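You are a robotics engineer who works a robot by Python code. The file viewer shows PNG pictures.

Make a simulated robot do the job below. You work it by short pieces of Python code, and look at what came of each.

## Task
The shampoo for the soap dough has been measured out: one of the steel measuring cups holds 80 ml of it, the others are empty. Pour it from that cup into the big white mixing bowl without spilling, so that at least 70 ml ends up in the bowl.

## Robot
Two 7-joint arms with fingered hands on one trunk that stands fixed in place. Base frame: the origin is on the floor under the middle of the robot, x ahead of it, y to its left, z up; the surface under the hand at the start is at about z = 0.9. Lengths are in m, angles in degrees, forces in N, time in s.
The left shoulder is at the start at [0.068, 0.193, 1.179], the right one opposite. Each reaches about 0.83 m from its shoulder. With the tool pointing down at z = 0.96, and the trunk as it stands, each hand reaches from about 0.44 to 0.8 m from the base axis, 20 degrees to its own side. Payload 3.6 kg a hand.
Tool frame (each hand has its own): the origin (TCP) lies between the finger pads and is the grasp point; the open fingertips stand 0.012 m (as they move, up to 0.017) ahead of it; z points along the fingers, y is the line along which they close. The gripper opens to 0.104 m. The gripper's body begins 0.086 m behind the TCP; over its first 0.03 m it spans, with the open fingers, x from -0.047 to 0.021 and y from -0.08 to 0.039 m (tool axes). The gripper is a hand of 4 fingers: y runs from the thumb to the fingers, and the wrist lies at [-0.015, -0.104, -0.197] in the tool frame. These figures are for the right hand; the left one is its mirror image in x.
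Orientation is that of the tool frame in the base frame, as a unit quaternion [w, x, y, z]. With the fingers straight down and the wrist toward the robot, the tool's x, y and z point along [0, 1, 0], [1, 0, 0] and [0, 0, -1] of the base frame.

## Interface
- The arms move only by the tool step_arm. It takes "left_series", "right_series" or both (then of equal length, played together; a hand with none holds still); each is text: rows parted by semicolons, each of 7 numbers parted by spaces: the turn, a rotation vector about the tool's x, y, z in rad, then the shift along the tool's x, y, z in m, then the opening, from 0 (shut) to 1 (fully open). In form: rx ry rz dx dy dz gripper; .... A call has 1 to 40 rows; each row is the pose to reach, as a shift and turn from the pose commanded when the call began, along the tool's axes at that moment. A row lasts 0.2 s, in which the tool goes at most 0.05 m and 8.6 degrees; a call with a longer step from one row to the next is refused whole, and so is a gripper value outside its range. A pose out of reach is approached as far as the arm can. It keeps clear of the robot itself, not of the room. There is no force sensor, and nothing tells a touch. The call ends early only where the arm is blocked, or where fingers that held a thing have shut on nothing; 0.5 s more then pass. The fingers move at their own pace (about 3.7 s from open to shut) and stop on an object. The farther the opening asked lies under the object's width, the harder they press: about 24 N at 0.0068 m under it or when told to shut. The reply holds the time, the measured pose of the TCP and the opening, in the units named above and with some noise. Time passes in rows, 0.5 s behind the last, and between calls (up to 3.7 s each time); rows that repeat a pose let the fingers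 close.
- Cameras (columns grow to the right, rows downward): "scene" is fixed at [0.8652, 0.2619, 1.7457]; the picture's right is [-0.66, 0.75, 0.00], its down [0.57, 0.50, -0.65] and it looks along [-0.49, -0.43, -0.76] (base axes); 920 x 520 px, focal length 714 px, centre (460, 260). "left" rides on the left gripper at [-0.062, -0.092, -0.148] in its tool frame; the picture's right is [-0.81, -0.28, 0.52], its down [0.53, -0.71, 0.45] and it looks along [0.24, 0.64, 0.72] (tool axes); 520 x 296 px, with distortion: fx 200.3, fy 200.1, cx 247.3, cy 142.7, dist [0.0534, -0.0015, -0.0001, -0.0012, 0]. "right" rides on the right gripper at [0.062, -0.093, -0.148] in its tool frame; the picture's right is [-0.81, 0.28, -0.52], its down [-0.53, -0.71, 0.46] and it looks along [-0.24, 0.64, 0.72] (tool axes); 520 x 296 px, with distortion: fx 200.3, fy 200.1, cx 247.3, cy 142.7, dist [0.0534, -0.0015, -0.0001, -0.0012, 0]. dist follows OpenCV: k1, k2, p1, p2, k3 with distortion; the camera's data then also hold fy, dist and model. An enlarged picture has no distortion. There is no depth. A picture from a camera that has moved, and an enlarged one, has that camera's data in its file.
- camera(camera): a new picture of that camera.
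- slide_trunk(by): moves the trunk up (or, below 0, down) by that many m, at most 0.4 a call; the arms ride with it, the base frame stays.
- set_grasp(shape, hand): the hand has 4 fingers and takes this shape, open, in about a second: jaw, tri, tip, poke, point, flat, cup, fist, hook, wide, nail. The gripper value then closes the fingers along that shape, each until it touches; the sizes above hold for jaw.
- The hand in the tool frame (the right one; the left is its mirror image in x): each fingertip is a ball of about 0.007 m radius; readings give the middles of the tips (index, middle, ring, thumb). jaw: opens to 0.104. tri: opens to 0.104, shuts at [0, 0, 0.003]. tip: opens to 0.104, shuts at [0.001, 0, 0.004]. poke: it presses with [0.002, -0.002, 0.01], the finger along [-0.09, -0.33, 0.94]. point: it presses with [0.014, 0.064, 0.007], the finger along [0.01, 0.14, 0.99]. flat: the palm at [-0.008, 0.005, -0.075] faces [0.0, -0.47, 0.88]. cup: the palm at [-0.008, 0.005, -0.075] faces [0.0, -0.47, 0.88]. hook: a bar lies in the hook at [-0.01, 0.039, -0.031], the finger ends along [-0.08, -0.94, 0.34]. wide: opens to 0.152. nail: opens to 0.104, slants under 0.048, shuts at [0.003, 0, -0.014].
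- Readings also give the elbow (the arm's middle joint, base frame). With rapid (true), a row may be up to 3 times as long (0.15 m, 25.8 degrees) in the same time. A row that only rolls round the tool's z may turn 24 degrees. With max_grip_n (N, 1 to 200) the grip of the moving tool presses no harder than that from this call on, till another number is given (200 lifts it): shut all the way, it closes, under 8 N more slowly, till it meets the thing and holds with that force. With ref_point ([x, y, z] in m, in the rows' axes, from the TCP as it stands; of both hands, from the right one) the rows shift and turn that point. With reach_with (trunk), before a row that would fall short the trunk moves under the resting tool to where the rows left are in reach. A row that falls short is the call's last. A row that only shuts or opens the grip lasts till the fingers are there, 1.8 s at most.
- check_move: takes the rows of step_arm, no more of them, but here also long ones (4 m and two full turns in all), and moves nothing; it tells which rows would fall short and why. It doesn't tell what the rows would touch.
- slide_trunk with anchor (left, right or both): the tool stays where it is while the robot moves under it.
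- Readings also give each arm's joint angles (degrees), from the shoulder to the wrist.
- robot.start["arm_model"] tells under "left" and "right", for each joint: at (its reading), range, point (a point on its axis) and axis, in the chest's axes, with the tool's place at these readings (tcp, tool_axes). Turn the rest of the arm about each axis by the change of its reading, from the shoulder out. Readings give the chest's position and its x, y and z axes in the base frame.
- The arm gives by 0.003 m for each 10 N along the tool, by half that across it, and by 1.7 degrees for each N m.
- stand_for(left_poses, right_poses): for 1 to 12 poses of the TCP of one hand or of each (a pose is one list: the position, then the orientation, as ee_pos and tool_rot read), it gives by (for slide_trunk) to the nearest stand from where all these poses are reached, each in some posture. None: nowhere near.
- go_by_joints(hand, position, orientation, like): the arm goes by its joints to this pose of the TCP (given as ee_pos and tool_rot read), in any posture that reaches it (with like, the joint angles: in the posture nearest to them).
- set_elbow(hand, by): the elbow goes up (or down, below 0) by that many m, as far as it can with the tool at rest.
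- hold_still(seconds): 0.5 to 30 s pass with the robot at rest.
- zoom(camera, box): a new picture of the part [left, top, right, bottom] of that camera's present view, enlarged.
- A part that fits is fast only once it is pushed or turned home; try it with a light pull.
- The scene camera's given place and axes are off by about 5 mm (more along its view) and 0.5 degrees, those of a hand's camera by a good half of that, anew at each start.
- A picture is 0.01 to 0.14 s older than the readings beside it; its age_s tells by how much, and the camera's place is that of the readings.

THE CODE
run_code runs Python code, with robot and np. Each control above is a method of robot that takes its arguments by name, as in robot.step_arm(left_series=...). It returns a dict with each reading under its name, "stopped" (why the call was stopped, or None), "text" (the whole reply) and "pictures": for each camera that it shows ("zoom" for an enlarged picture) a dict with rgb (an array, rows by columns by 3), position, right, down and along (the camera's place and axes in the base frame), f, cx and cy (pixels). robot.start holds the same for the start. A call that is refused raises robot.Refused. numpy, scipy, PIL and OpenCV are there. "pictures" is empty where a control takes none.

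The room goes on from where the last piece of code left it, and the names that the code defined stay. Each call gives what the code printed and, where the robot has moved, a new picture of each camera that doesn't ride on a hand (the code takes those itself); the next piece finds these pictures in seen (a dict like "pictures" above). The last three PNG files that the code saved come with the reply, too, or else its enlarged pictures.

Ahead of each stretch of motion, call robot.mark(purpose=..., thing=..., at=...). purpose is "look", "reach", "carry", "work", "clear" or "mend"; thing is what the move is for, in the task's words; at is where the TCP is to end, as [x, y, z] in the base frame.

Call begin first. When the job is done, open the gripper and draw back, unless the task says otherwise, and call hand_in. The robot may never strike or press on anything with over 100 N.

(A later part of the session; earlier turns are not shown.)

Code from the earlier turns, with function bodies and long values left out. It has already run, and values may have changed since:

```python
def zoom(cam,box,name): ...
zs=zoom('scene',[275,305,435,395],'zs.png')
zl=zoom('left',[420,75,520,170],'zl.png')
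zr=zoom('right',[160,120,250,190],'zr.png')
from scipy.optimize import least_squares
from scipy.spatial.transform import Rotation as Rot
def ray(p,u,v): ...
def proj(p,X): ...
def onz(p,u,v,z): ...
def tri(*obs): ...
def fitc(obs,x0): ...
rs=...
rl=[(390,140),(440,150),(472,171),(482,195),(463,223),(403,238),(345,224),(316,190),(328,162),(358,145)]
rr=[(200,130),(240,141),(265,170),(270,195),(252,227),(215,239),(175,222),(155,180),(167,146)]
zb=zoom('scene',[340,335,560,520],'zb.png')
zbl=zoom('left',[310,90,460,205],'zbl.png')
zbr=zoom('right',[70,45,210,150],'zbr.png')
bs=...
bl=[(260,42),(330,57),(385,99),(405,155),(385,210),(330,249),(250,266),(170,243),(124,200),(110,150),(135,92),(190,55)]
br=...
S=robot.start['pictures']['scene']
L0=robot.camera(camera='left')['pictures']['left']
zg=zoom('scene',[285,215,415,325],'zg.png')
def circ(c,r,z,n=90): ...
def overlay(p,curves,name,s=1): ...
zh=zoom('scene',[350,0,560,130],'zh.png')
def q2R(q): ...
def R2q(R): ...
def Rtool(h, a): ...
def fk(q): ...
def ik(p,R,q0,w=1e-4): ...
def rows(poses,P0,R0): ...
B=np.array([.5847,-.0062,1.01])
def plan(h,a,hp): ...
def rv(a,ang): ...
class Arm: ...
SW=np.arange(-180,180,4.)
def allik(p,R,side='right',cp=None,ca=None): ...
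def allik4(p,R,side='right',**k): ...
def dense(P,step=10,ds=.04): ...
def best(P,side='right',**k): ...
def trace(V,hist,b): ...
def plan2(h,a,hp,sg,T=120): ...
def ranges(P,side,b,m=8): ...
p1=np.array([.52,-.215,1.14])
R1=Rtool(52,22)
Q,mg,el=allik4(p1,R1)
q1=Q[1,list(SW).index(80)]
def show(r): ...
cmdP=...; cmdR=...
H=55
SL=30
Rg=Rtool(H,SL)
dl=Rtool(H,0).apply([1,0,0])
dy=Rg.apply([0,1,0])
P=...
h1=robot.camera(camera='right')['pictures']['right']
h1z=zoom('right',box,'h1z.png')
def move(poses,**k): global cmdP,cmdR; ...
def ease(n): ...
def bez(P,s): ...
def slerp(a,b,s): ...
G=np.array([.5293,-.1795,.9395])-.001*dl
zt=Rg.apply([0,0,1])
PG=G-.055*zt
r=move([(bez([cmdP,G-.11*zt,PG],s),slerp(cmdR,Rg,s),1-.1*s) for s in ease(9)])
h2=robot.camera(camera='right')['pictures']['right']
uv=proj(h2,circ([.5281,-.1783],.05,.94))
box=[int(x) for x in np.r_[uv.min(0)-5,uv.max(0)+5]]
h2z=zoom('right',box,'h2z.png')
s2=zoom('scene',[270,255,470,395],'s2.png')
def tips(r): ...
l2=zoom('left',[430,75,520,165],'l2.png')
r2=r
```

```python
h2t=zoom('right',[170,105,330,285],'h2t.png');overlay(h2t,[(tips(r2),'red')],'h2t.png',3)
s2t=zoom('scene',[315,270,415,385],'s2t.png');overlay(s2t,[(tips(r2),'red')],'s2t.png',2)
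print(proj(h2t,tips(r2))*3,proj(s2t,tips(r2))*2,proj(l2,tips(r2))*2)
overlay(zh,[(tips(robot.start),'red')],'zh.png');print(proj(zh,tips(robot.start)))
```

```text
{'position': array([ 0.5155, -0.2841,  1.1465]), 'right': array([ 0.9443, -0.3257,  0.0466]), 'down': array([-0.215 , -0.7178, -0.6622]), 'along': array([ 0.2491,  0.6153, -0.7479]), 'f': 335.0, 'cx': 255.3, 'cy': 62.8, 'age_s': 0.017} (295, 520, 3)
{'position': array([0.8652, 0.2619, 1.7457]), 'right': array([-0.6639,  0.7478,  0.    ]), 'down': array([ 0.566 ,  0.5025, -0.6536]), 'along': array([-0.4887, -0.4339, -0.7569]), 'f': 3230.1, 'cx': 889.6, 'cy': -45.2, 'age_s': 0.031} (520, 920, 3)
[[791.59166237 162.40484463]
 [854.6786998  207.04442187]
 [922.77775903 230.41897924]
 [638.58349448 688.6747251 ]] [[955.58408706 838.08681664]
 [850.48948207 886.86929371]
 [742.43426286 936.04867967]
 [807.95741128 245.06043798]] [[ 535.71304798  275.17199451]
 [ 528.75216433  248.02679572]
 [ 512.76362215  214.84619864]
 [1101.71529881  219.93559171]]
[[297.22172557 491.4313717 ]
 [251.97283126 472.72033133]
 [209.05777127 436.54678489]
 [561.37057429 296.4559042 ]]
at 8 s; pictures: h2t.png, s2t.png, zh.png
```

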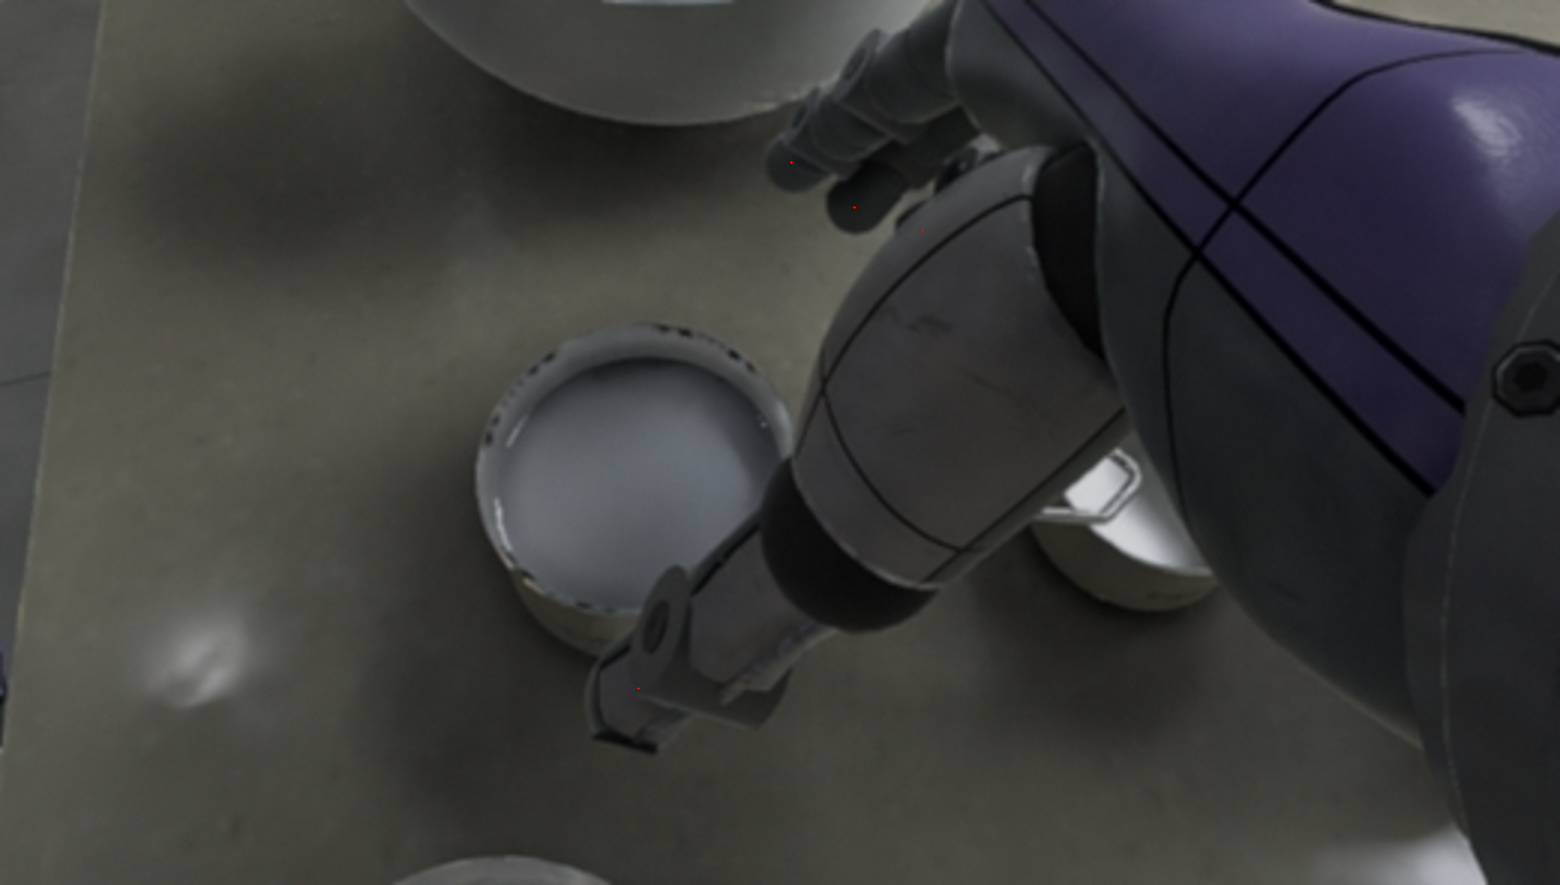

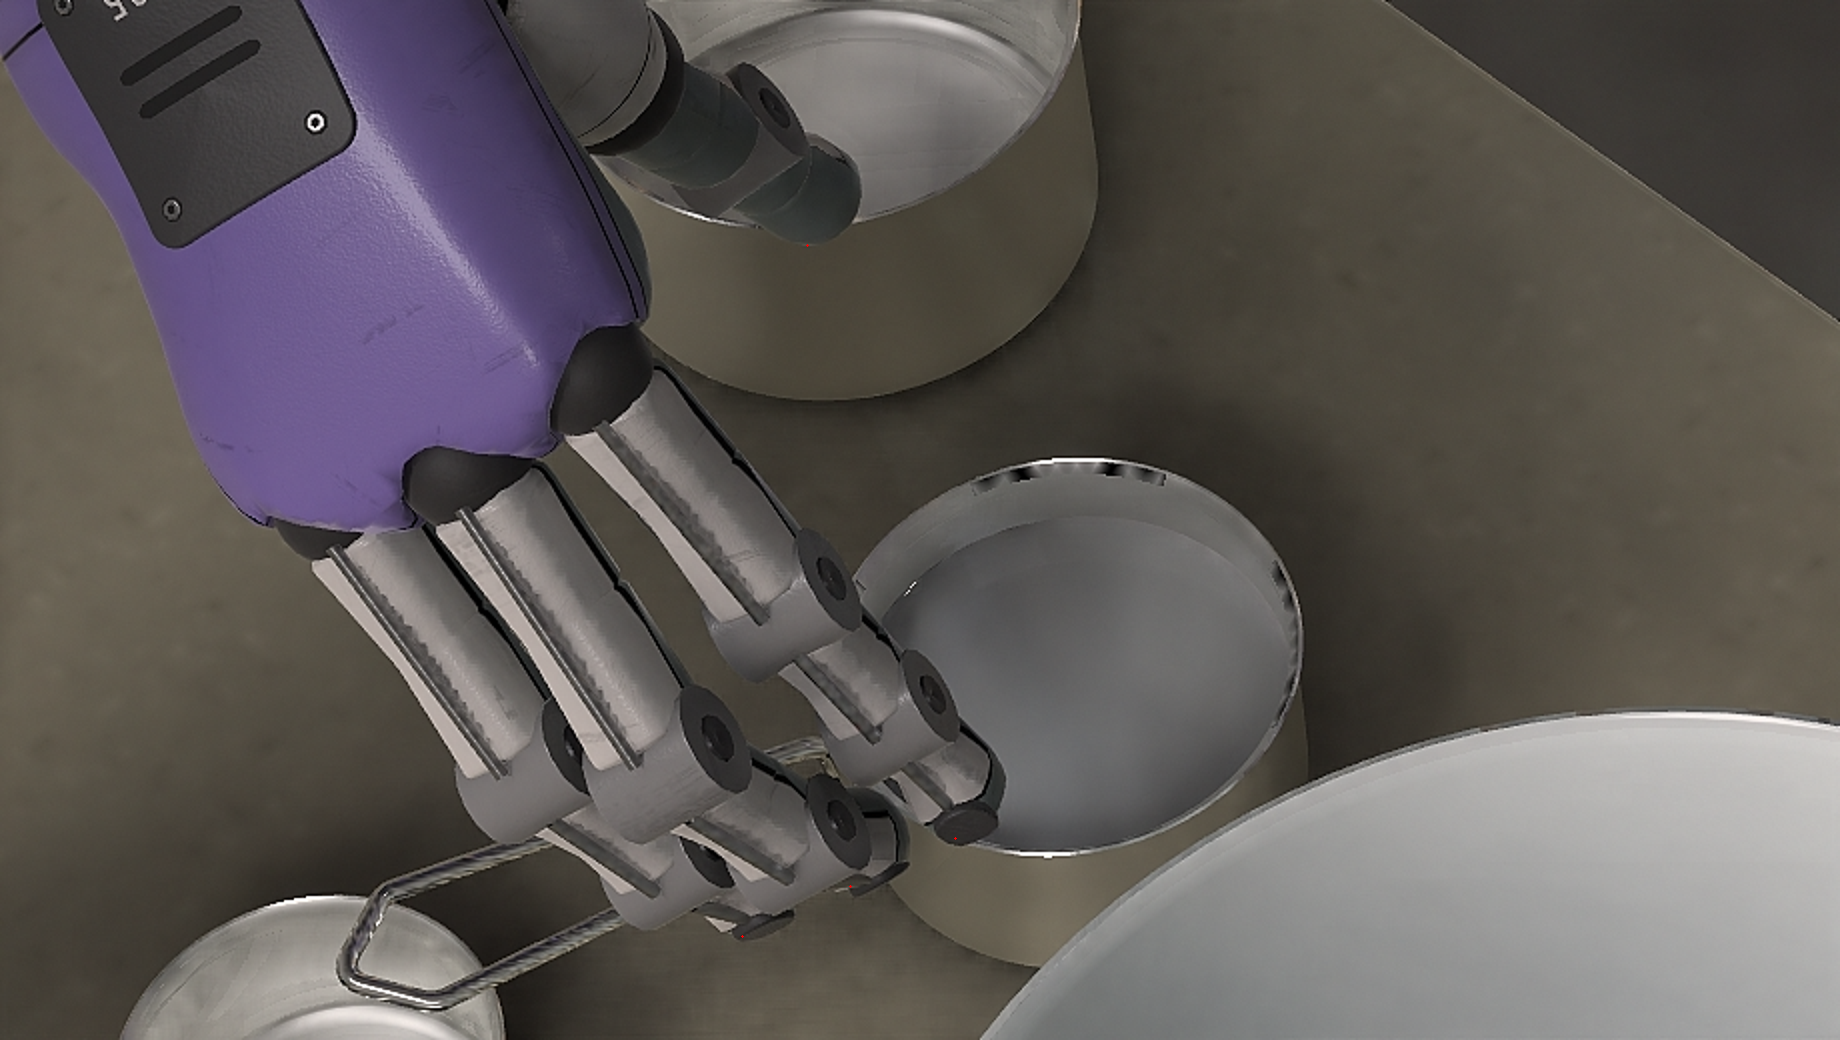

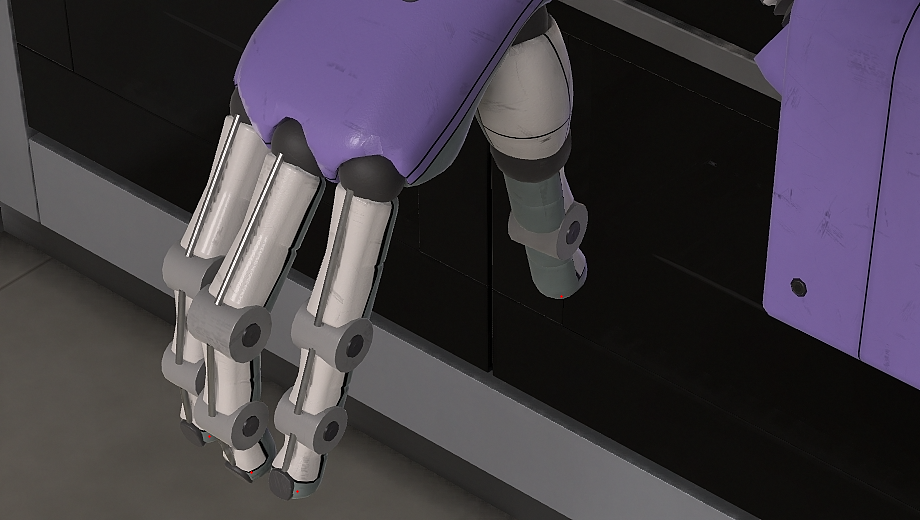

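```python
def corr(p,e):
    q=dict(p);M=np.stack([p['right'],p['down'],p['along']],1)
    q['position']=p['position']+M@e[:3];M=M@Rot.from_rotvec(e[3:]).as_matrix()
    q['right'],q['down'],q['along']=M.T;return q
half=lambda L,s=2:[(u/s,v/s) for u,v in L]
cupobs=[(0,zs,rs),(1,zl,rl),(2,zr,rr),(2,h1z,half([(555,120),(640,144),(700,210),(470,141),(405,205),(375,295),(395,378),(445,436),(490,458)])),
 (2,h2z,half([(560,102),(650,122),(715,178),(742,235),(470,120),(395,180),(351,290),(372,372),(430,435),(490,459),(540,463)])),
 (1,l2,half([(765,295),(880,317),(958,410),(910,480),(805,504),(680,477),(608,390),(650,324)]))]
bowlobs=[(0,zb,bs),(1,zbl,bl),(2,zbr,br)]
T2=tips(r2);T0=tips(robot.start)
ptobs=[(0,s2t,T2[3],(813/2,196/2)),(0,s2t,T2[0],(961/2,787/2)),(0,zh,T0[3],(559,271)),(0,zh,T0[0],(297,471)),(2,h2t,T2[0],(793/3,165/3)),(2,h2t,T2[1],(855/3,207/3)),(2,h2t,T2[3],(630/3,700/3)),(1,l2,T2[0],(558/2,268/2))]
def f(x):
    E=x[8:].reshape(3,6);r=[]
    for c,obs in [(x[:4],cupobs),(x[4:8],bowlobs)]:
        for k,p,pts in obs:
            q=corr(p,E[k])
            for u,v in pts:r.append((np.hypot(*(onz(q,u,v,c[2])[:2]-c[:2]))-c[3])/.001)
    for k,p,X,uv in ptobs:
        q=corr(p,E[k]);r+=list((proj(q,X)[0]-uv)/q['f']*((X-q['position'])@q['along'])/.0012)
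    r+=list((E/np.array([[.005]*3+[.009]*3,[.003]*3+[.005]*3,[.003]*3+[.005]*3])).ravel())
    return r
s=least_squares(f,np.r_[.529,-.179,.946,.035,.585,-.006,1.01,.103,np.zeros(18)],loss='soft_l1',x_scale=.001)
print(s.x[:8].round(4));EC=s.x[8:].reshape(3,6);print(EC.round(4));print(np.sqrt(np.diag(np.linalg.inv(s.jac.T@s.jac)))[:8].round(4),np.abs(s.fun).max(),s.fun[-34:-18].round(1))
cup=s.x[:4];bowl=s.x[4:8]
q=corr(zs,EC[0]);overlay(q,[(circ(cup,cup[3],cup[2]),'red'),(circ(cup,cup[3]-.001,cup[2]-.034),'lime')],'o1.png')
print(tri((q,153,418),(corr(zl,EC[1]),305,60),(corr(zr,EC[2]),329,90)))
for zz in [.9,.905,.91]: print(zz,[onz(corr(h2t,EC[2]),u/3,v/3,zz)[0].round(4) for u,v in [(103,10),(20,610)]],[onz(corr(zg,EC[0]),u,v,zz)[0].round(4) for u,v in [(407,0),(919,361)]])
```

```text
[ 0.5324 -0.1788  0.9374  0.0352  0.5889 -0.0047  1.0029  0.1039]
[[-0.001   0.0005 -0.0005 -0.0077  0.0002  0.0059]
 [ 0.0013  0.0007  0.0071 -0.0031 -0.0005 -0.0058]
 [ 0.0009 -0.001   0.001  -0.0026 -0.004  -0.0032]]
[0.0006 0.0006 0.0011 0.0002 0.0009 0.0008 0.0013 0.0004] 2.363064527957384 [ 0.4  0.1  0.8  0.1  0.2 -0.  -0.  -0.7 -0.2 -0.1 -0.   0.4  0.5 -0.7 -0.3  1.3]
(array([ 0.6388, -0.2158,  0.9374]), [np.float64(0.0013), np.float64(0.0015), np.float64(0.0011)])
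0.9 [np.float64(0.3898), np.float64(0.3898)] [np.float64(0.3869), np.float64(0.3878)]
0.905 [np.float64(0.3924), np.float64(0.3924)] [np.float64(0.3898), np.float64(0.3906)]
0.91 [np.float64(0.395), np.float64(0.395)] [np.float64(0.3926), np.float64(0.3934)]
at 8 s; pictures: o1.png
```

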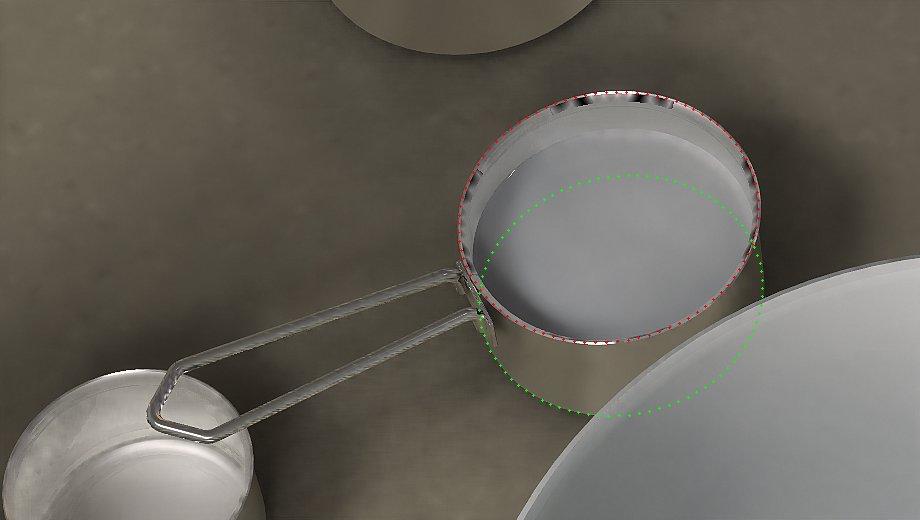

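```python
G=np.array([.5332,-.1789,.9293])
robot.mark(purpose='reach',thing='measuring cup with the shampoo',at=G.round(4).tolist())
r=move([(bez([cmdP,G-.03*zt,G],s),Rg,.9) for s in ease(6)])
def look(r,extra=[],sbox=[300,270,460,400],rbox=[150,105,330,290],lbox=None):
    a=corr(robot.zoom(camera='right',box=rbox)['pictures']['zoom'],EC[2]);overlay(a,[(tips(r),'red')]+extra,'a.png',2)
    b=corr(robot.zoom(camera='scene',box=sbox)['pictures']['zoom'],EC[0]);overlay(b,[(tips(r),'red')]+extra,'b.png',1)
    c=None
    if lbox: c=corr(robot.zoom(camera='left',box=lbox)['pictures']['zoom'],EC[1]);overlay(c,[(tips(r),'red')]+extra,'c.png',2)
    return a,b,c
v3=look(r,[(circ(cup,cup[3],cup[2],40),'lime')],lbox=[440,95,520,175]);print(tips(r))
```

```text
{'t': 9.1, 'stopped': None, 'right_ee_pos': [0.5335, -0.1786, 0.9311], 'right_tool_rot': [-0.245, 0.29, 0.922, 0.078], 'right_gripper_width': 0.0925, 'right_fingertips': [[0.0061, 0.0549, 0.0044], [-0.0114, 0.0539, 0.004], [-0.0272, 0.0556, -0.0002], [0.0004, -0.0545, 0.003]], 'right_joint angles': [103.3, 48.9, -83.0, 71.3, 127.6, -68.6, -34.1], 'right_elbow': [0.2901, -0.4102, 1.1284], 'chest position': [0.0504, -0.0011, 1.1886]}
err mm [0.3 0.3 1.8] deg [-0.04 -0.23  0.05]
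[[ 0.55881695 -0.12931356  0.93040758]
 [ 0.5708638  -0.13893449  0.92205768]
 [ 0.58479154 -0.14658462  0.91785485]
 [ 0.50077774 -0.22221672  0.92860092]]
at 9 s; pictures: scene, a.png, b.png, c.png
```

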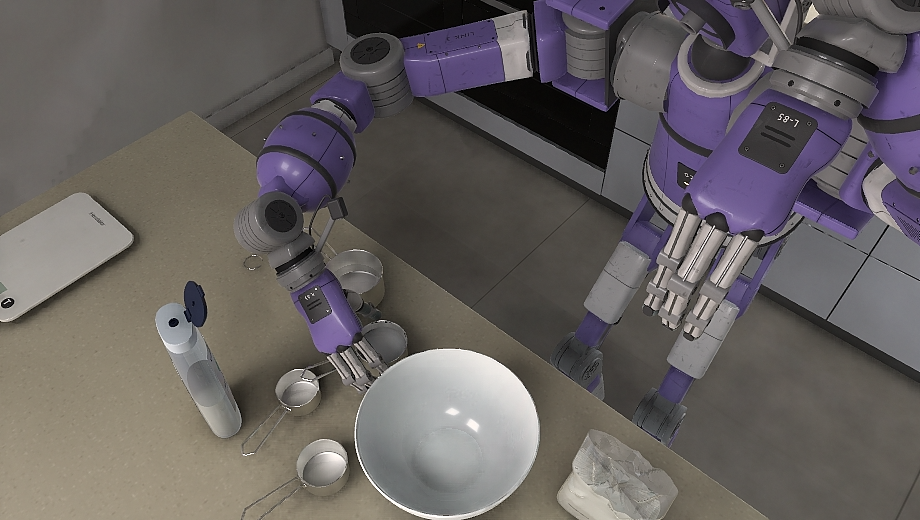

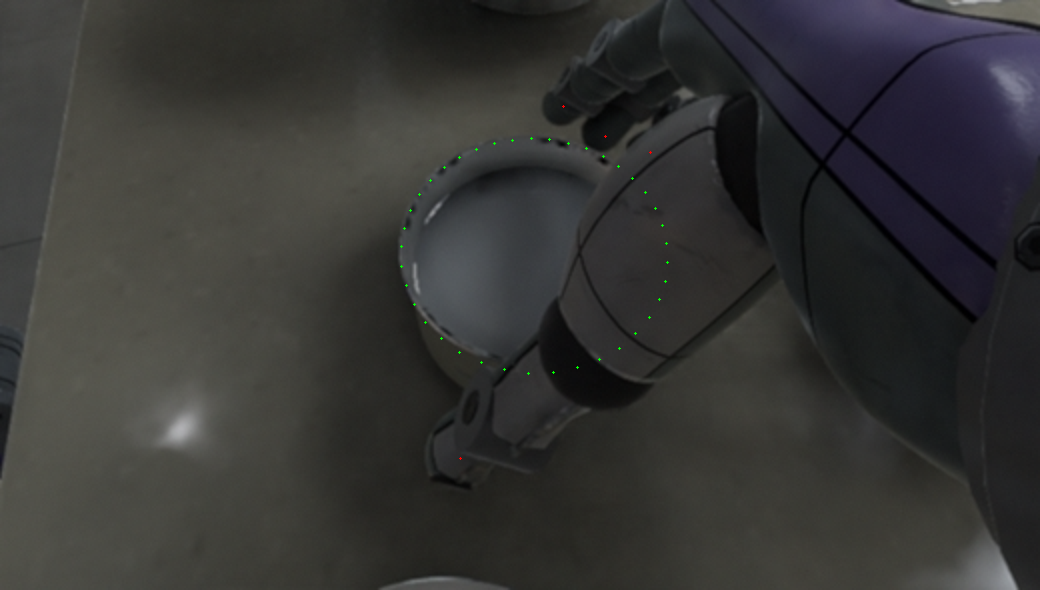

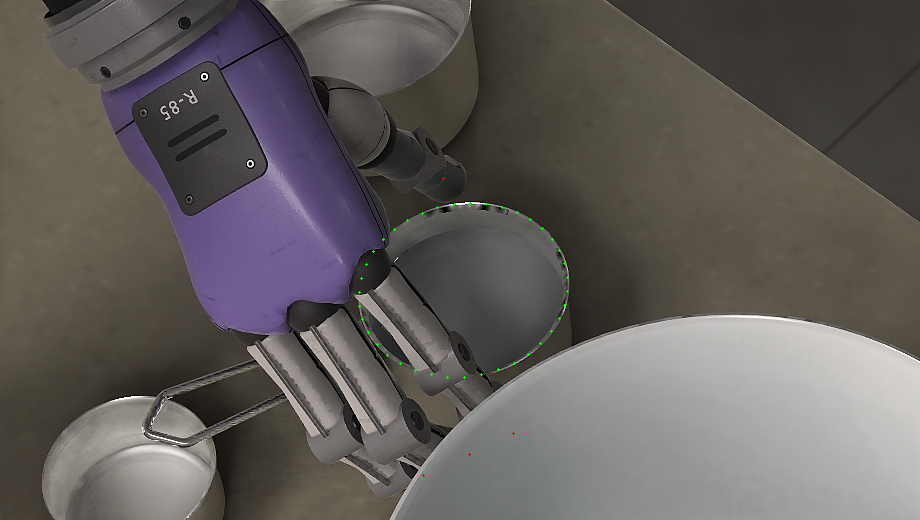

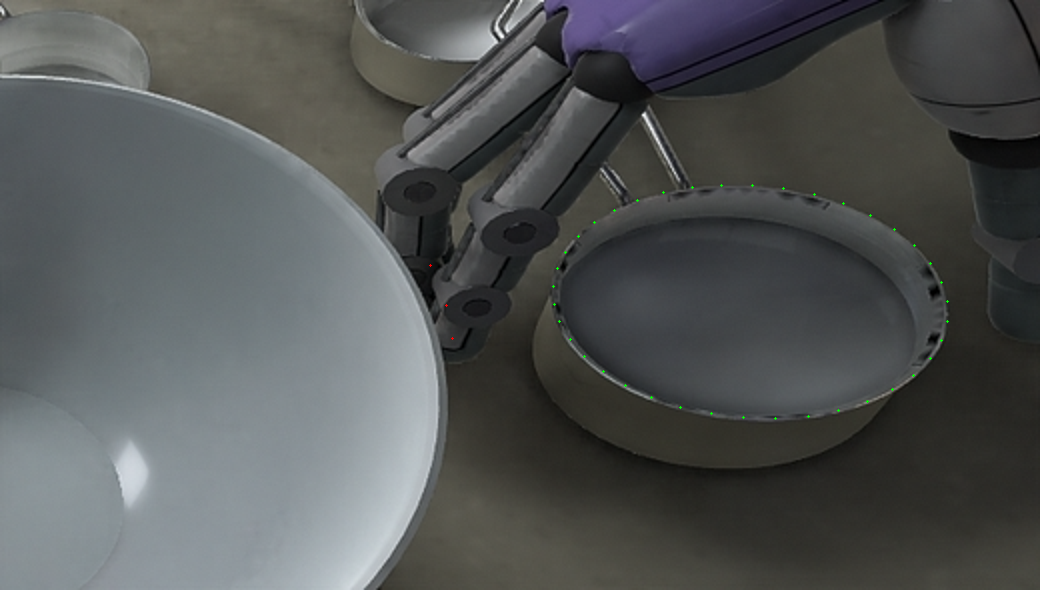

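```python
G=np.array([.5327,-.1790,.9265])
robot.mark(purpose='reach',thing='measuring cup with the shampoo',at=G.round(4).tolist())
r=move([(G,Rg,.84),(G,Rg,.55)],max_grip_n=16)
v4=look(r,[(circ(cup,cup[3],cup[2],40),'lime')],lbox=[440,95,520,175]);print(tips(r));r4=r
```

```text
{'t': 10.6, 'stopped': None, 'right_ee_pos': [0.5327, -0.1787, 0.9271], 'right_tool_rot': [-0.245, 0.29, 0.922, 0.078], 'right_gripper_width': 0.0622, 'right_fingertips': [[0.0061, 0.0398, 0.0043], [-0.0113, 0.0411, 0.0047], [-0.0271, 0.0353, 0.0005], [-0.0006, -0.0367, 0.003]], 'right_joint angles': [102.9, 49.0, -83.0, 71.3, 127.6, -68.3, -34.4], 'right_elbow': [0.2892, -0.4094, 1.1255], 'chest position': [0.0505, -0.0011, 1.1886]}
err mm [0.  0.3 0.6] deg [-0.04 -0.23  0.05]
[[ 0.54940812 -0.14181939  0.92646822]
 [ 0.56237613 -0.14927673  0.91747773]
 [ 0.57200777 -0.16307449  0.91326191]
 [ 0.51088563 -0.20822273  0.92413487]]
at 11 s; pictures: scene, a.png, b.png, c.png
```

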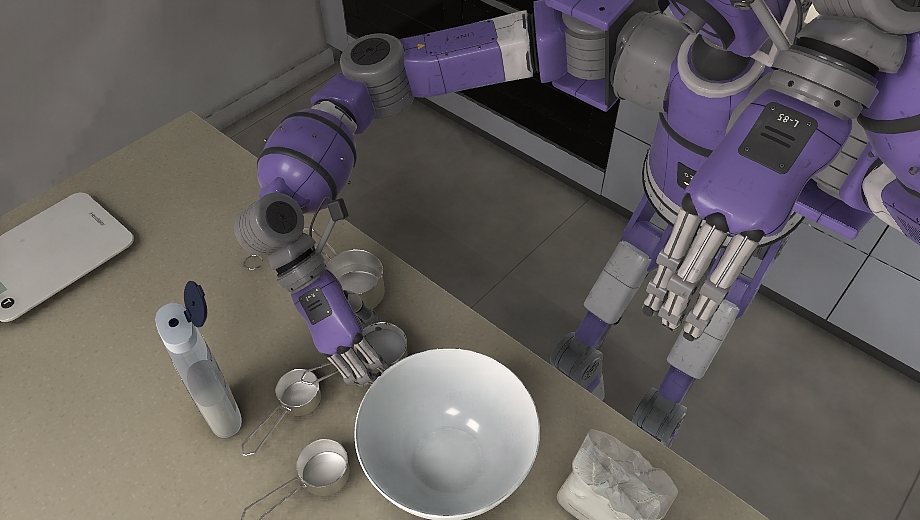

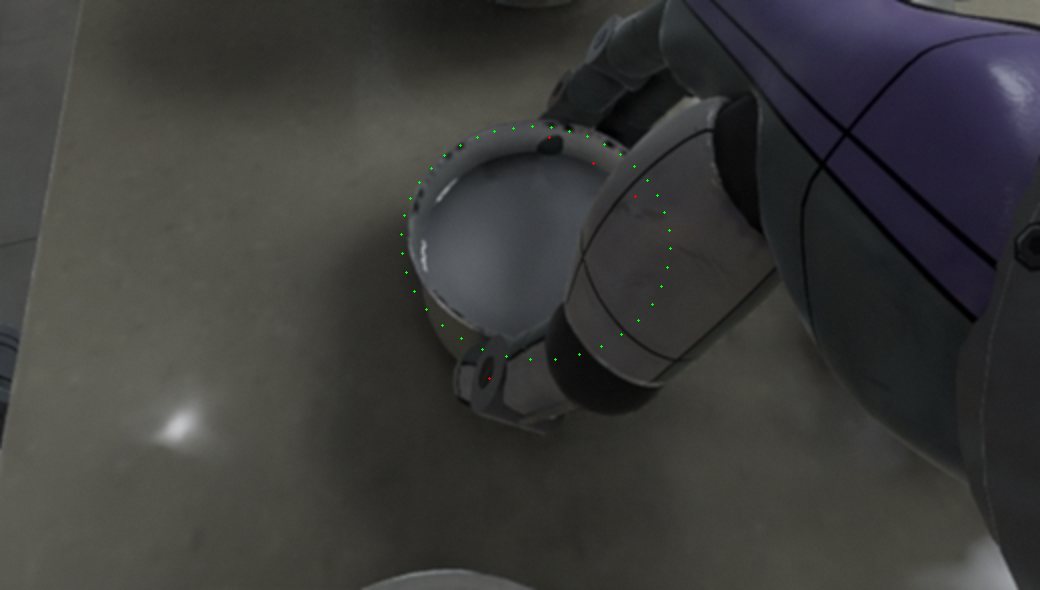

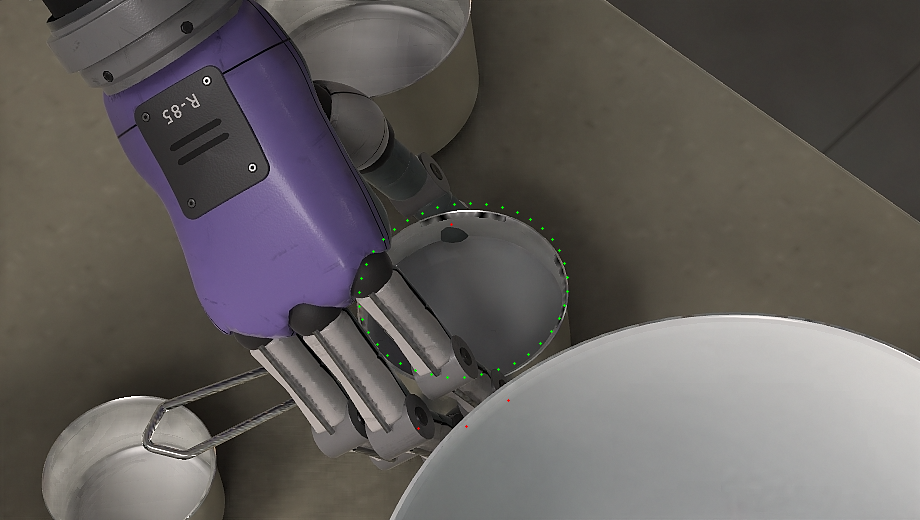

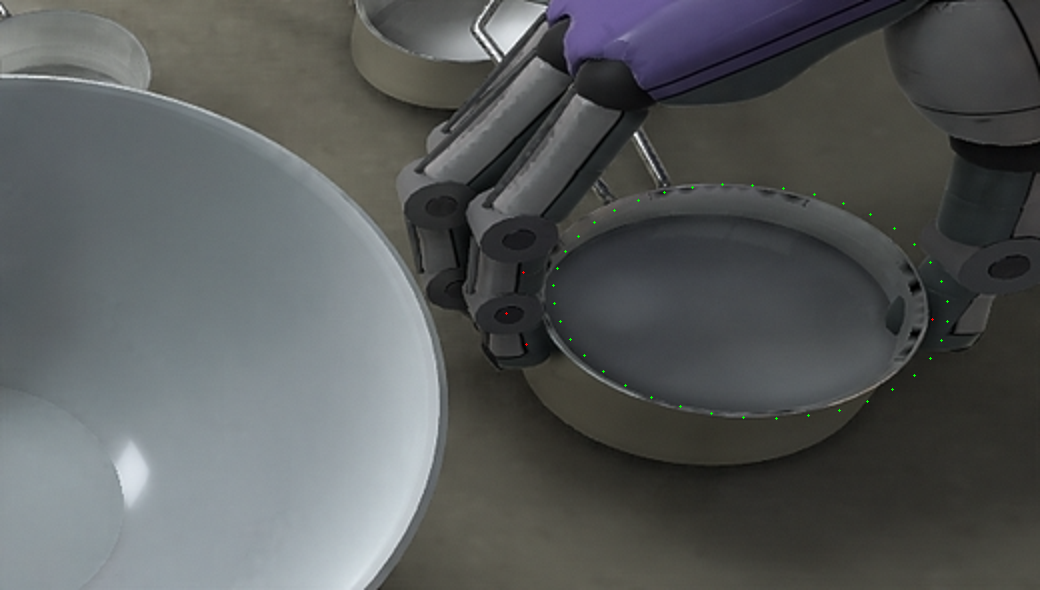

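```python
robot.mark(purpose='carry',thing='measuring cup with the shampoo',at=[.60,-.05,1.05])
up=np.array([0,0,1.])
r=move([(G+s*(up*.03-dy*.002),Rg,.55) for s in ease(5)])
cupT=q2R(r4['right_tool_rot']).inv().apply(cup[:3]+dy*.0025-np.array(r4['right_ee_pos']));axT=Rg.inv().apply(up)
def cuprim(r,dz=0):
    R=q2R(r['right_tool_rot']);return np.array(r['right_ee_pos'])+R.apply(cupT+Rg.inv().apply(circ([0,0],.0352,dz,40)))
v5=look(r,[(cuprim(r),'lime')],lbox=[440,95,520,175]);r5=r
```

```text
{'t': 11.9, 'stopped': None, 'right_ee_pos': [0.5308, -0.1794, 0.956], 'right_tool_rot': [-0.245, 0.29, 0.922, 0.078], 'right_gripper_width': 0.0617, 'right_fingertips': [[0.0061, 0.0398, 0.0043], [-0.0111, 0.0407, 0.0042], [-0.0271, 0.0353, 0.0005], [-0.0006, -0.0367, 0.003]], 'right_joint angles': [106.7, 50.3, -83.8, 73.1, 128.5, -70.0, -31.9], 'right_elbow': [0.2864, -0.4147, 1.1428], 'chest position': [0.0506, -0.0011, 1.1883]}
err mm [-0.8  1.2 -0.5] deg [-0.04 -0.23  0.05]
at 12 s; pictures: scene, a.png, b.png, c.png
```

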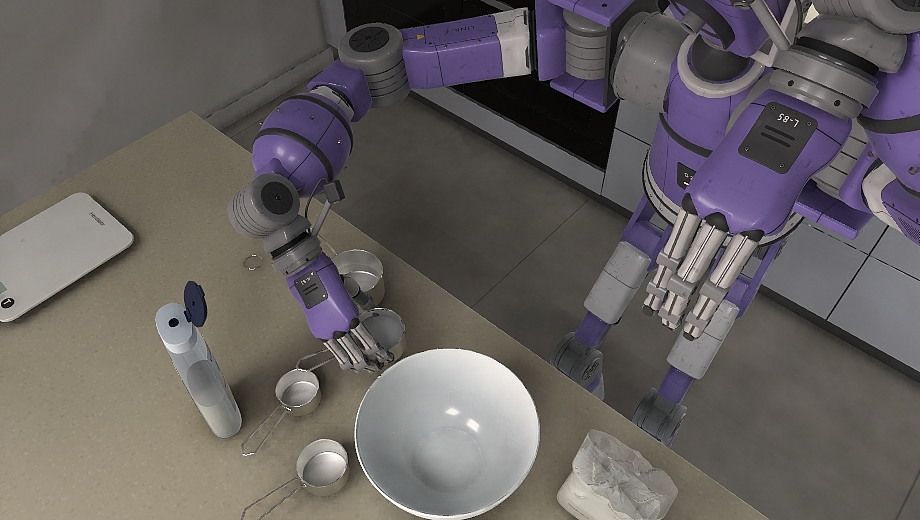

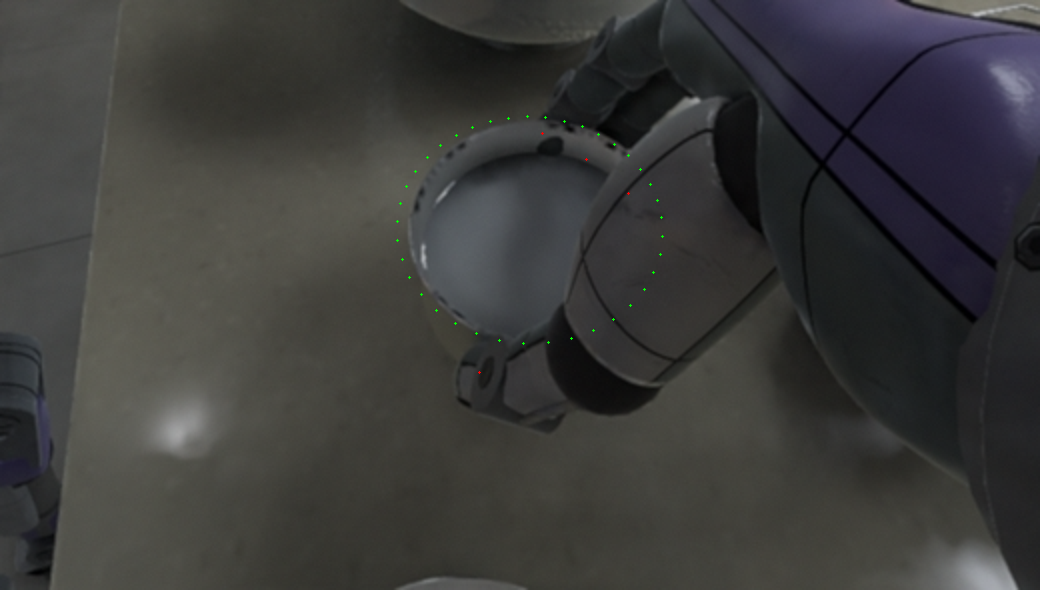

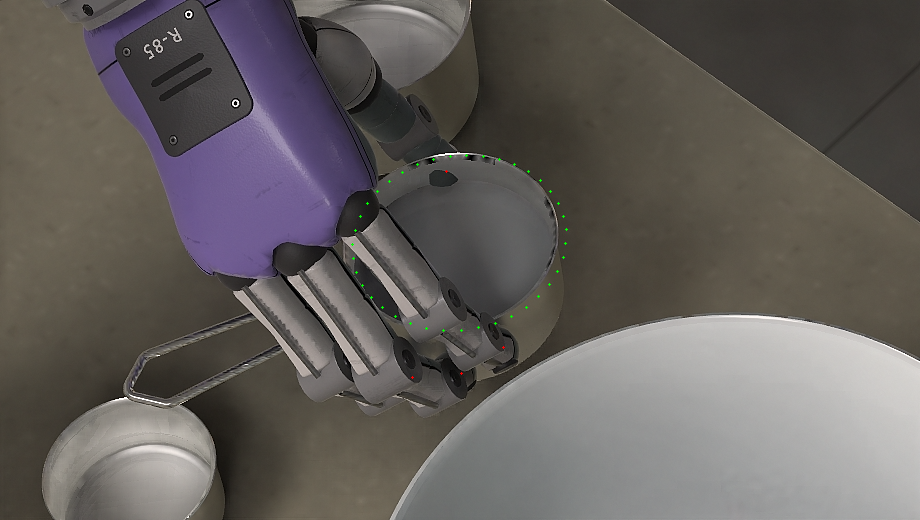

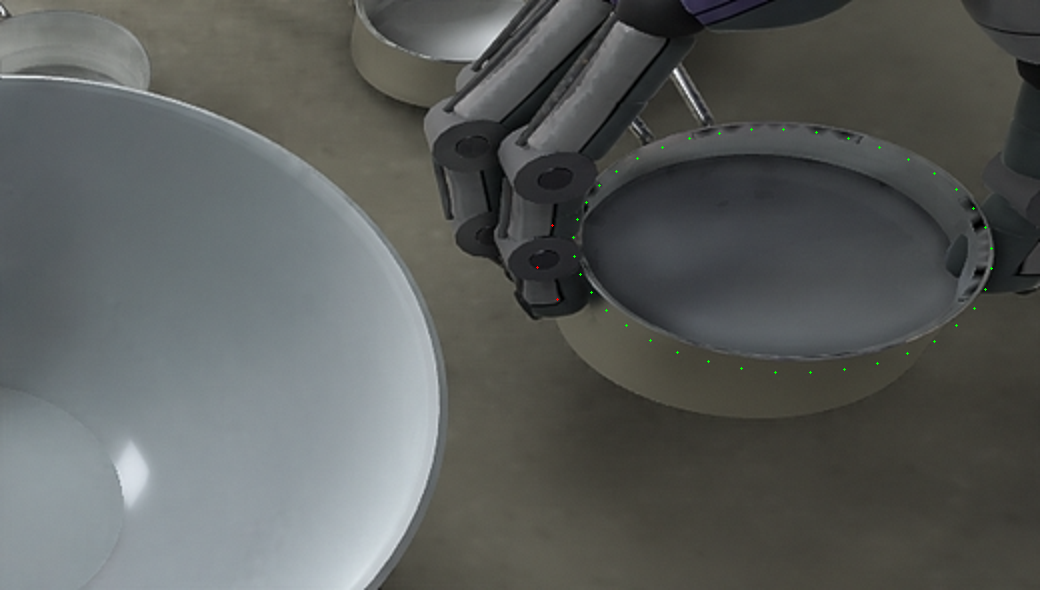

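```python
lipT=cupT+Rg.inv().apply(dl*.034)
Bc=np.array([bowl[0],bowl[1],0]);rim=circ(bowl,bowl[3],bowl[2],200)
body=np.r_[cupT+Rg.inv().apply(np.r_[circ([0,0],.035,0,30),circ([0,0],.035,-.036,30),np.linspace([.034,-.01,-.004],[.107,-.034,0],8)]),r5['right_fingertips'],
  [[x,y,z] for x in (-.047,.024) for y,z in [(.06,-.015),(.06,-.04),(.04,-.086),(0,-.075),(-.052,-.03),(-.06,-.086),(-.08,-.116),(0,-.13),(-.04,-.17),(-.1,-.14)]],[[.062,-.093,-.148],[.075,-.08,-.135]]]
def clear(P): return np.array([np.linalg.norm((p+R.apply(body))[:,None]-rim[None],axis=2).min() for p,R,g in P])
def pourpose(t):
    lip=Bc+dl*np.interp(t,[0,110],[-.012,.0])-dy*.015+up*np.interp(t,[0,15,45,90,120],[1.058,1.045,1.02,1.015,1.022])
    R=Rtool(H,SL-t);return (lip-R.apply(lipT),R,.55)
p0=pourpose(0)[0];a0=cmdP.copy()
ctrl=[a0,a0+[0,0,.08],a0+[0,0,.115],(a0+p0)/2*[1,1,0]+[0,0,1.062],p0]
carry=[(bez(ctrl,s),Rg,.55) for s in ease(18)]
tl=[1.5,4.5,8,11.5,15,18,21,24,27,30,33,36,39,42,45,48,51,54,57,60]
pour1=[pourpose(t) for t in tl]
print(np.array([p for p,R,g in carry]).round(3));print(clear(carry).round(3),clear([pourpose(t) for t in range(0,130,10)]).round(3))
print(robot.check_move(right_series=rows(carry+[pourpose(t) for t in range(10,130,10)],cmdP,cmdR))['text'])
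print('bag',tri((S,595,432),(L0,330,199)),onz(S,557,497,.905))
```

```text
[[ 0.532 -0.181  0.959]
 [ 0.532 -0.181  0.967]
 [ 0.532 -0.181  0.979]
 [ 0.532 -0.18   0.993]
 [ 0.533 -0.179  1.007]
 [ 0.534 -0.177  1.022]
 [ 0.537 -0.172  1.034]
 [ 0.541 -0.165  1.044]
 [ 0.548 -0.155  1.052]
 [ 0.555 -0.143  1.056]
 [ 0.565 -0.128  1.058]
 [ 0.575 -0.111  1.058]
 [ 0.586 -0.095  1.056]
 [ 0.596 -0.079  1.054]
 [ 0.604 -0.065  1.052]
 [ 0.611 -0.055  1.05 ]
 [ 0.615 -0.048  1.048]
 [ 0.617 -0.045  1.048]]
[0.025 0.023 0.02  0.024 0.035 0.04  0.035 0.031 0.028 0.028 0.03  0.029 0.028 0.026 0.024 0.026 0.028 0.028] [0.028 0.028 0.029 0.031 0.032 0.035 0.04  0.044 0.049 0.05  0.047 0.043 0.031]
every row is in reach
right fingertips at the last pose, as now bent (base frame): [[0.599, 0.016, 1.051], [0.599, 0.016, 1.068], [0.592, 0.014, 1.084], [0.554, -0.046, 1.057]]
bag (array([0.5089, 0.1304, 1.0624]), [np.float64(0.0034), np.float64(0.0034)]) [0.527576   0.11890727 0.905     ]
at 12 s; pictures: scene
```

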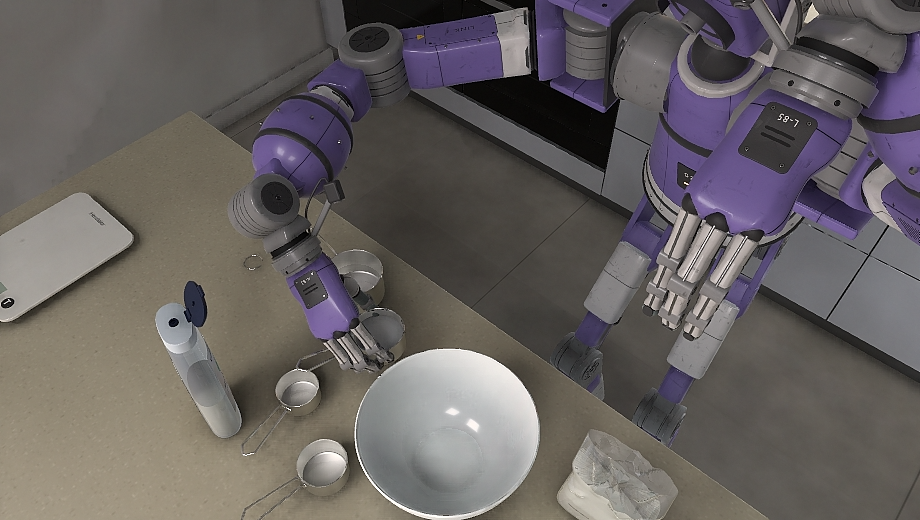

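```python
robot.mark(purpose='carry',thing='measuring cup with the shampoo',at=p0.round(4).tolist())
r=move(carry)
v6=look(r,[(cuprim(r),'lime')],sbox=[300,300,560,520],lbox=[320,70,480,200])
```

```text
{'t': 16.1, 'stopped': None, 'right_ee_pos': [0.6165, -0.0458, 1.0474], 'right_tool_rot': [-0.245, 0.29, 0.922, 0.078], 'right_gripper_width': 0.0617, 'right_fingertips': [[0.0061, 0.0398, 0.0043], [-0.0111, 0.0407, 0.0042], [-0.0271, 0.0353, 0.0005], [-0.0006, -0.0367, 0.003]], 'right_joint angles': [117.8, 20.4, -82.5, 42.4, 127.4, -77.5, -25.9], 'right_elbow': [0.3683, -0.276, 1.1862], 'chest position': [0.0495, 0.0007, 1.1874]}
err mm [-0.3 -0.4 -0.3] deg [-0.04 -0.23  0.05]
at 16 s; pictures: scene, a.png, b.png, c.png
```

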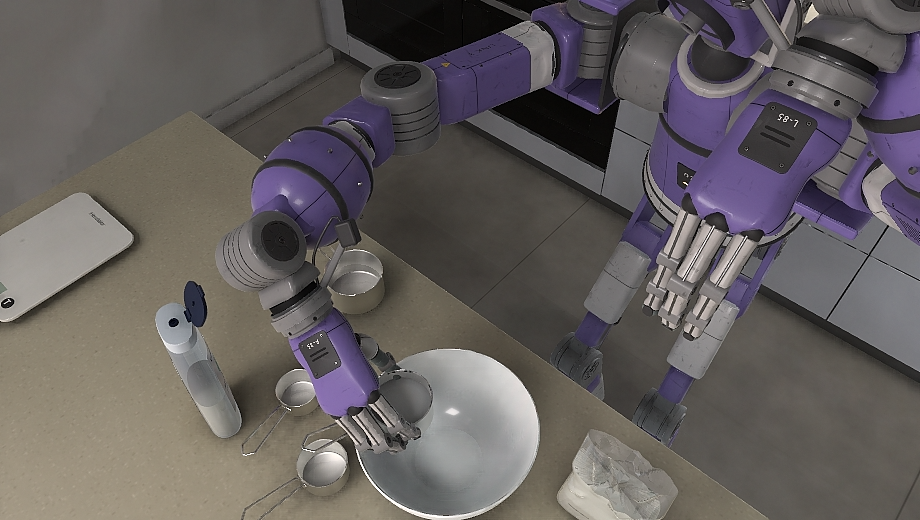

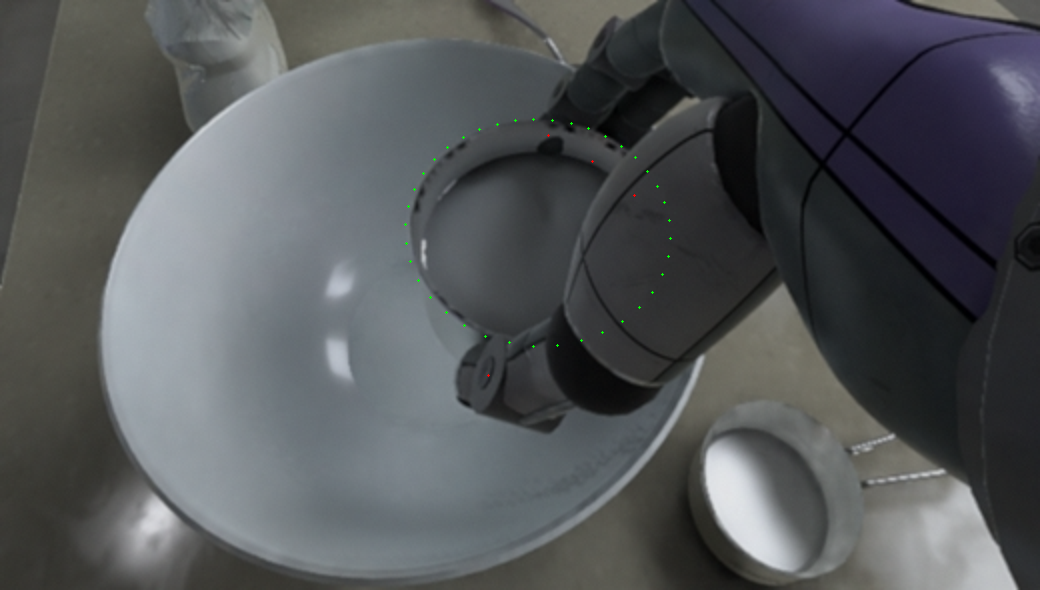

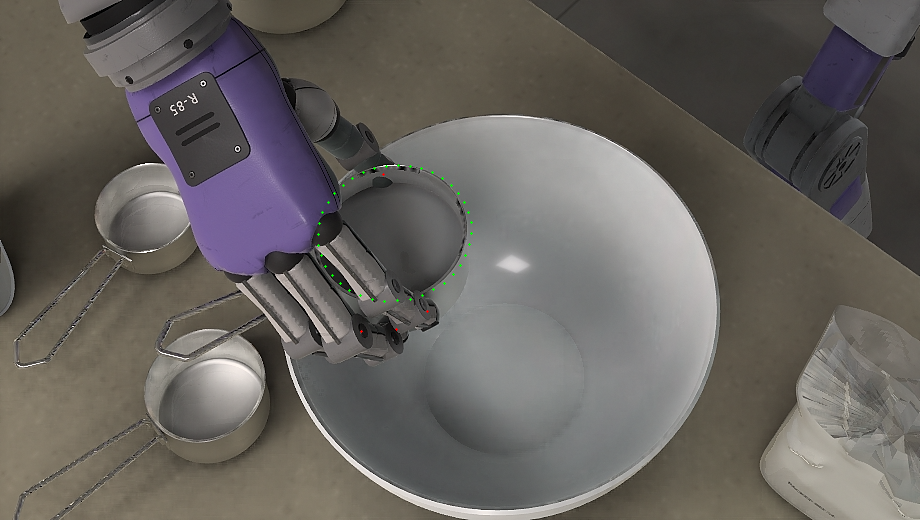

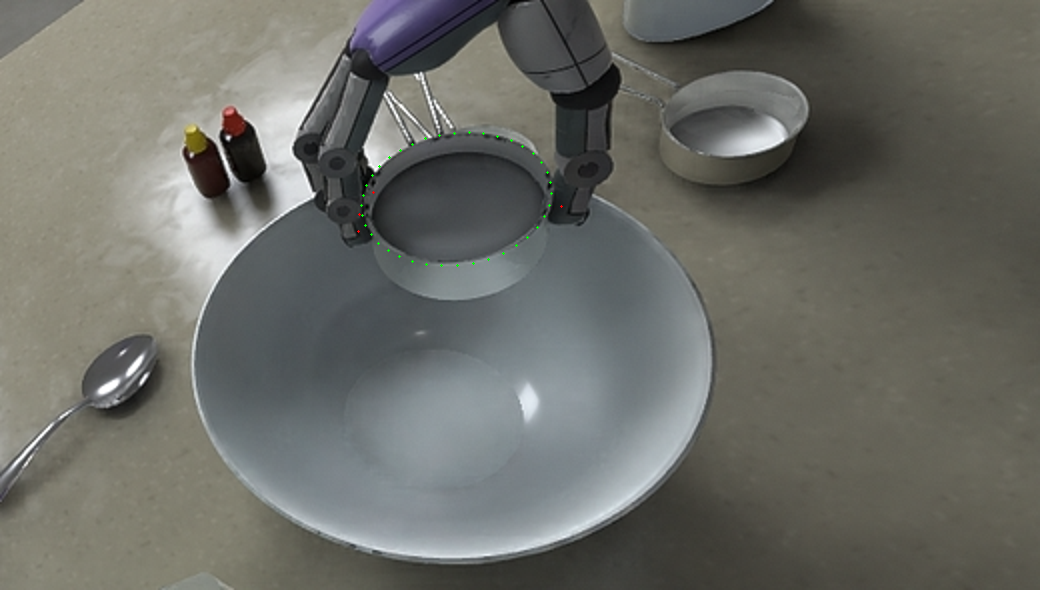

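```python
robot.mark(purpose='work',thing='pour the shampoo into the big white mixing bowl',at=pourpose(110)[0].round(4).tolist())
tl=[1.5,4.5,8,11.5,15,18,20.5,23,25,27,29,31,33,35,37,39,41,43,45]
r=move([pourpose(t) for t in tl])
v7=look(r,[],sbox=[300,300,560,520],lbox=[320,70,480,200])
```

```text
{'t': 20.2, 'stopped': None, 'right_ee_pos': [0.6105, -0.0393, 1.0365], 'right_tool_rot': [0.124, 0.299, 0.945, -0.036], 'right_gripper_width': 0.061, 'right_fingertips': [[0.007, 0.0391, 0.0049], [-0.0108, 0.0394, 0.004], [-0.0283, 0.0324, -0.0001], [0.0011, -0.0389, 0.0028]], 'right_joint angles': [131.8, 31.7, -101.3, 90.6, 84.8, -49.9, 4.3], 'right_elbow': [0.3419, -0.3315, 1.2454], 'chest position': [0.0495, 0.0008, 1.1872]}
err mm [-0.1  1.7 -0.4] deg [ 0.38 -0.07 -0.07]
at 21 s; pictures: scene, a.png, b.png, c.png
```

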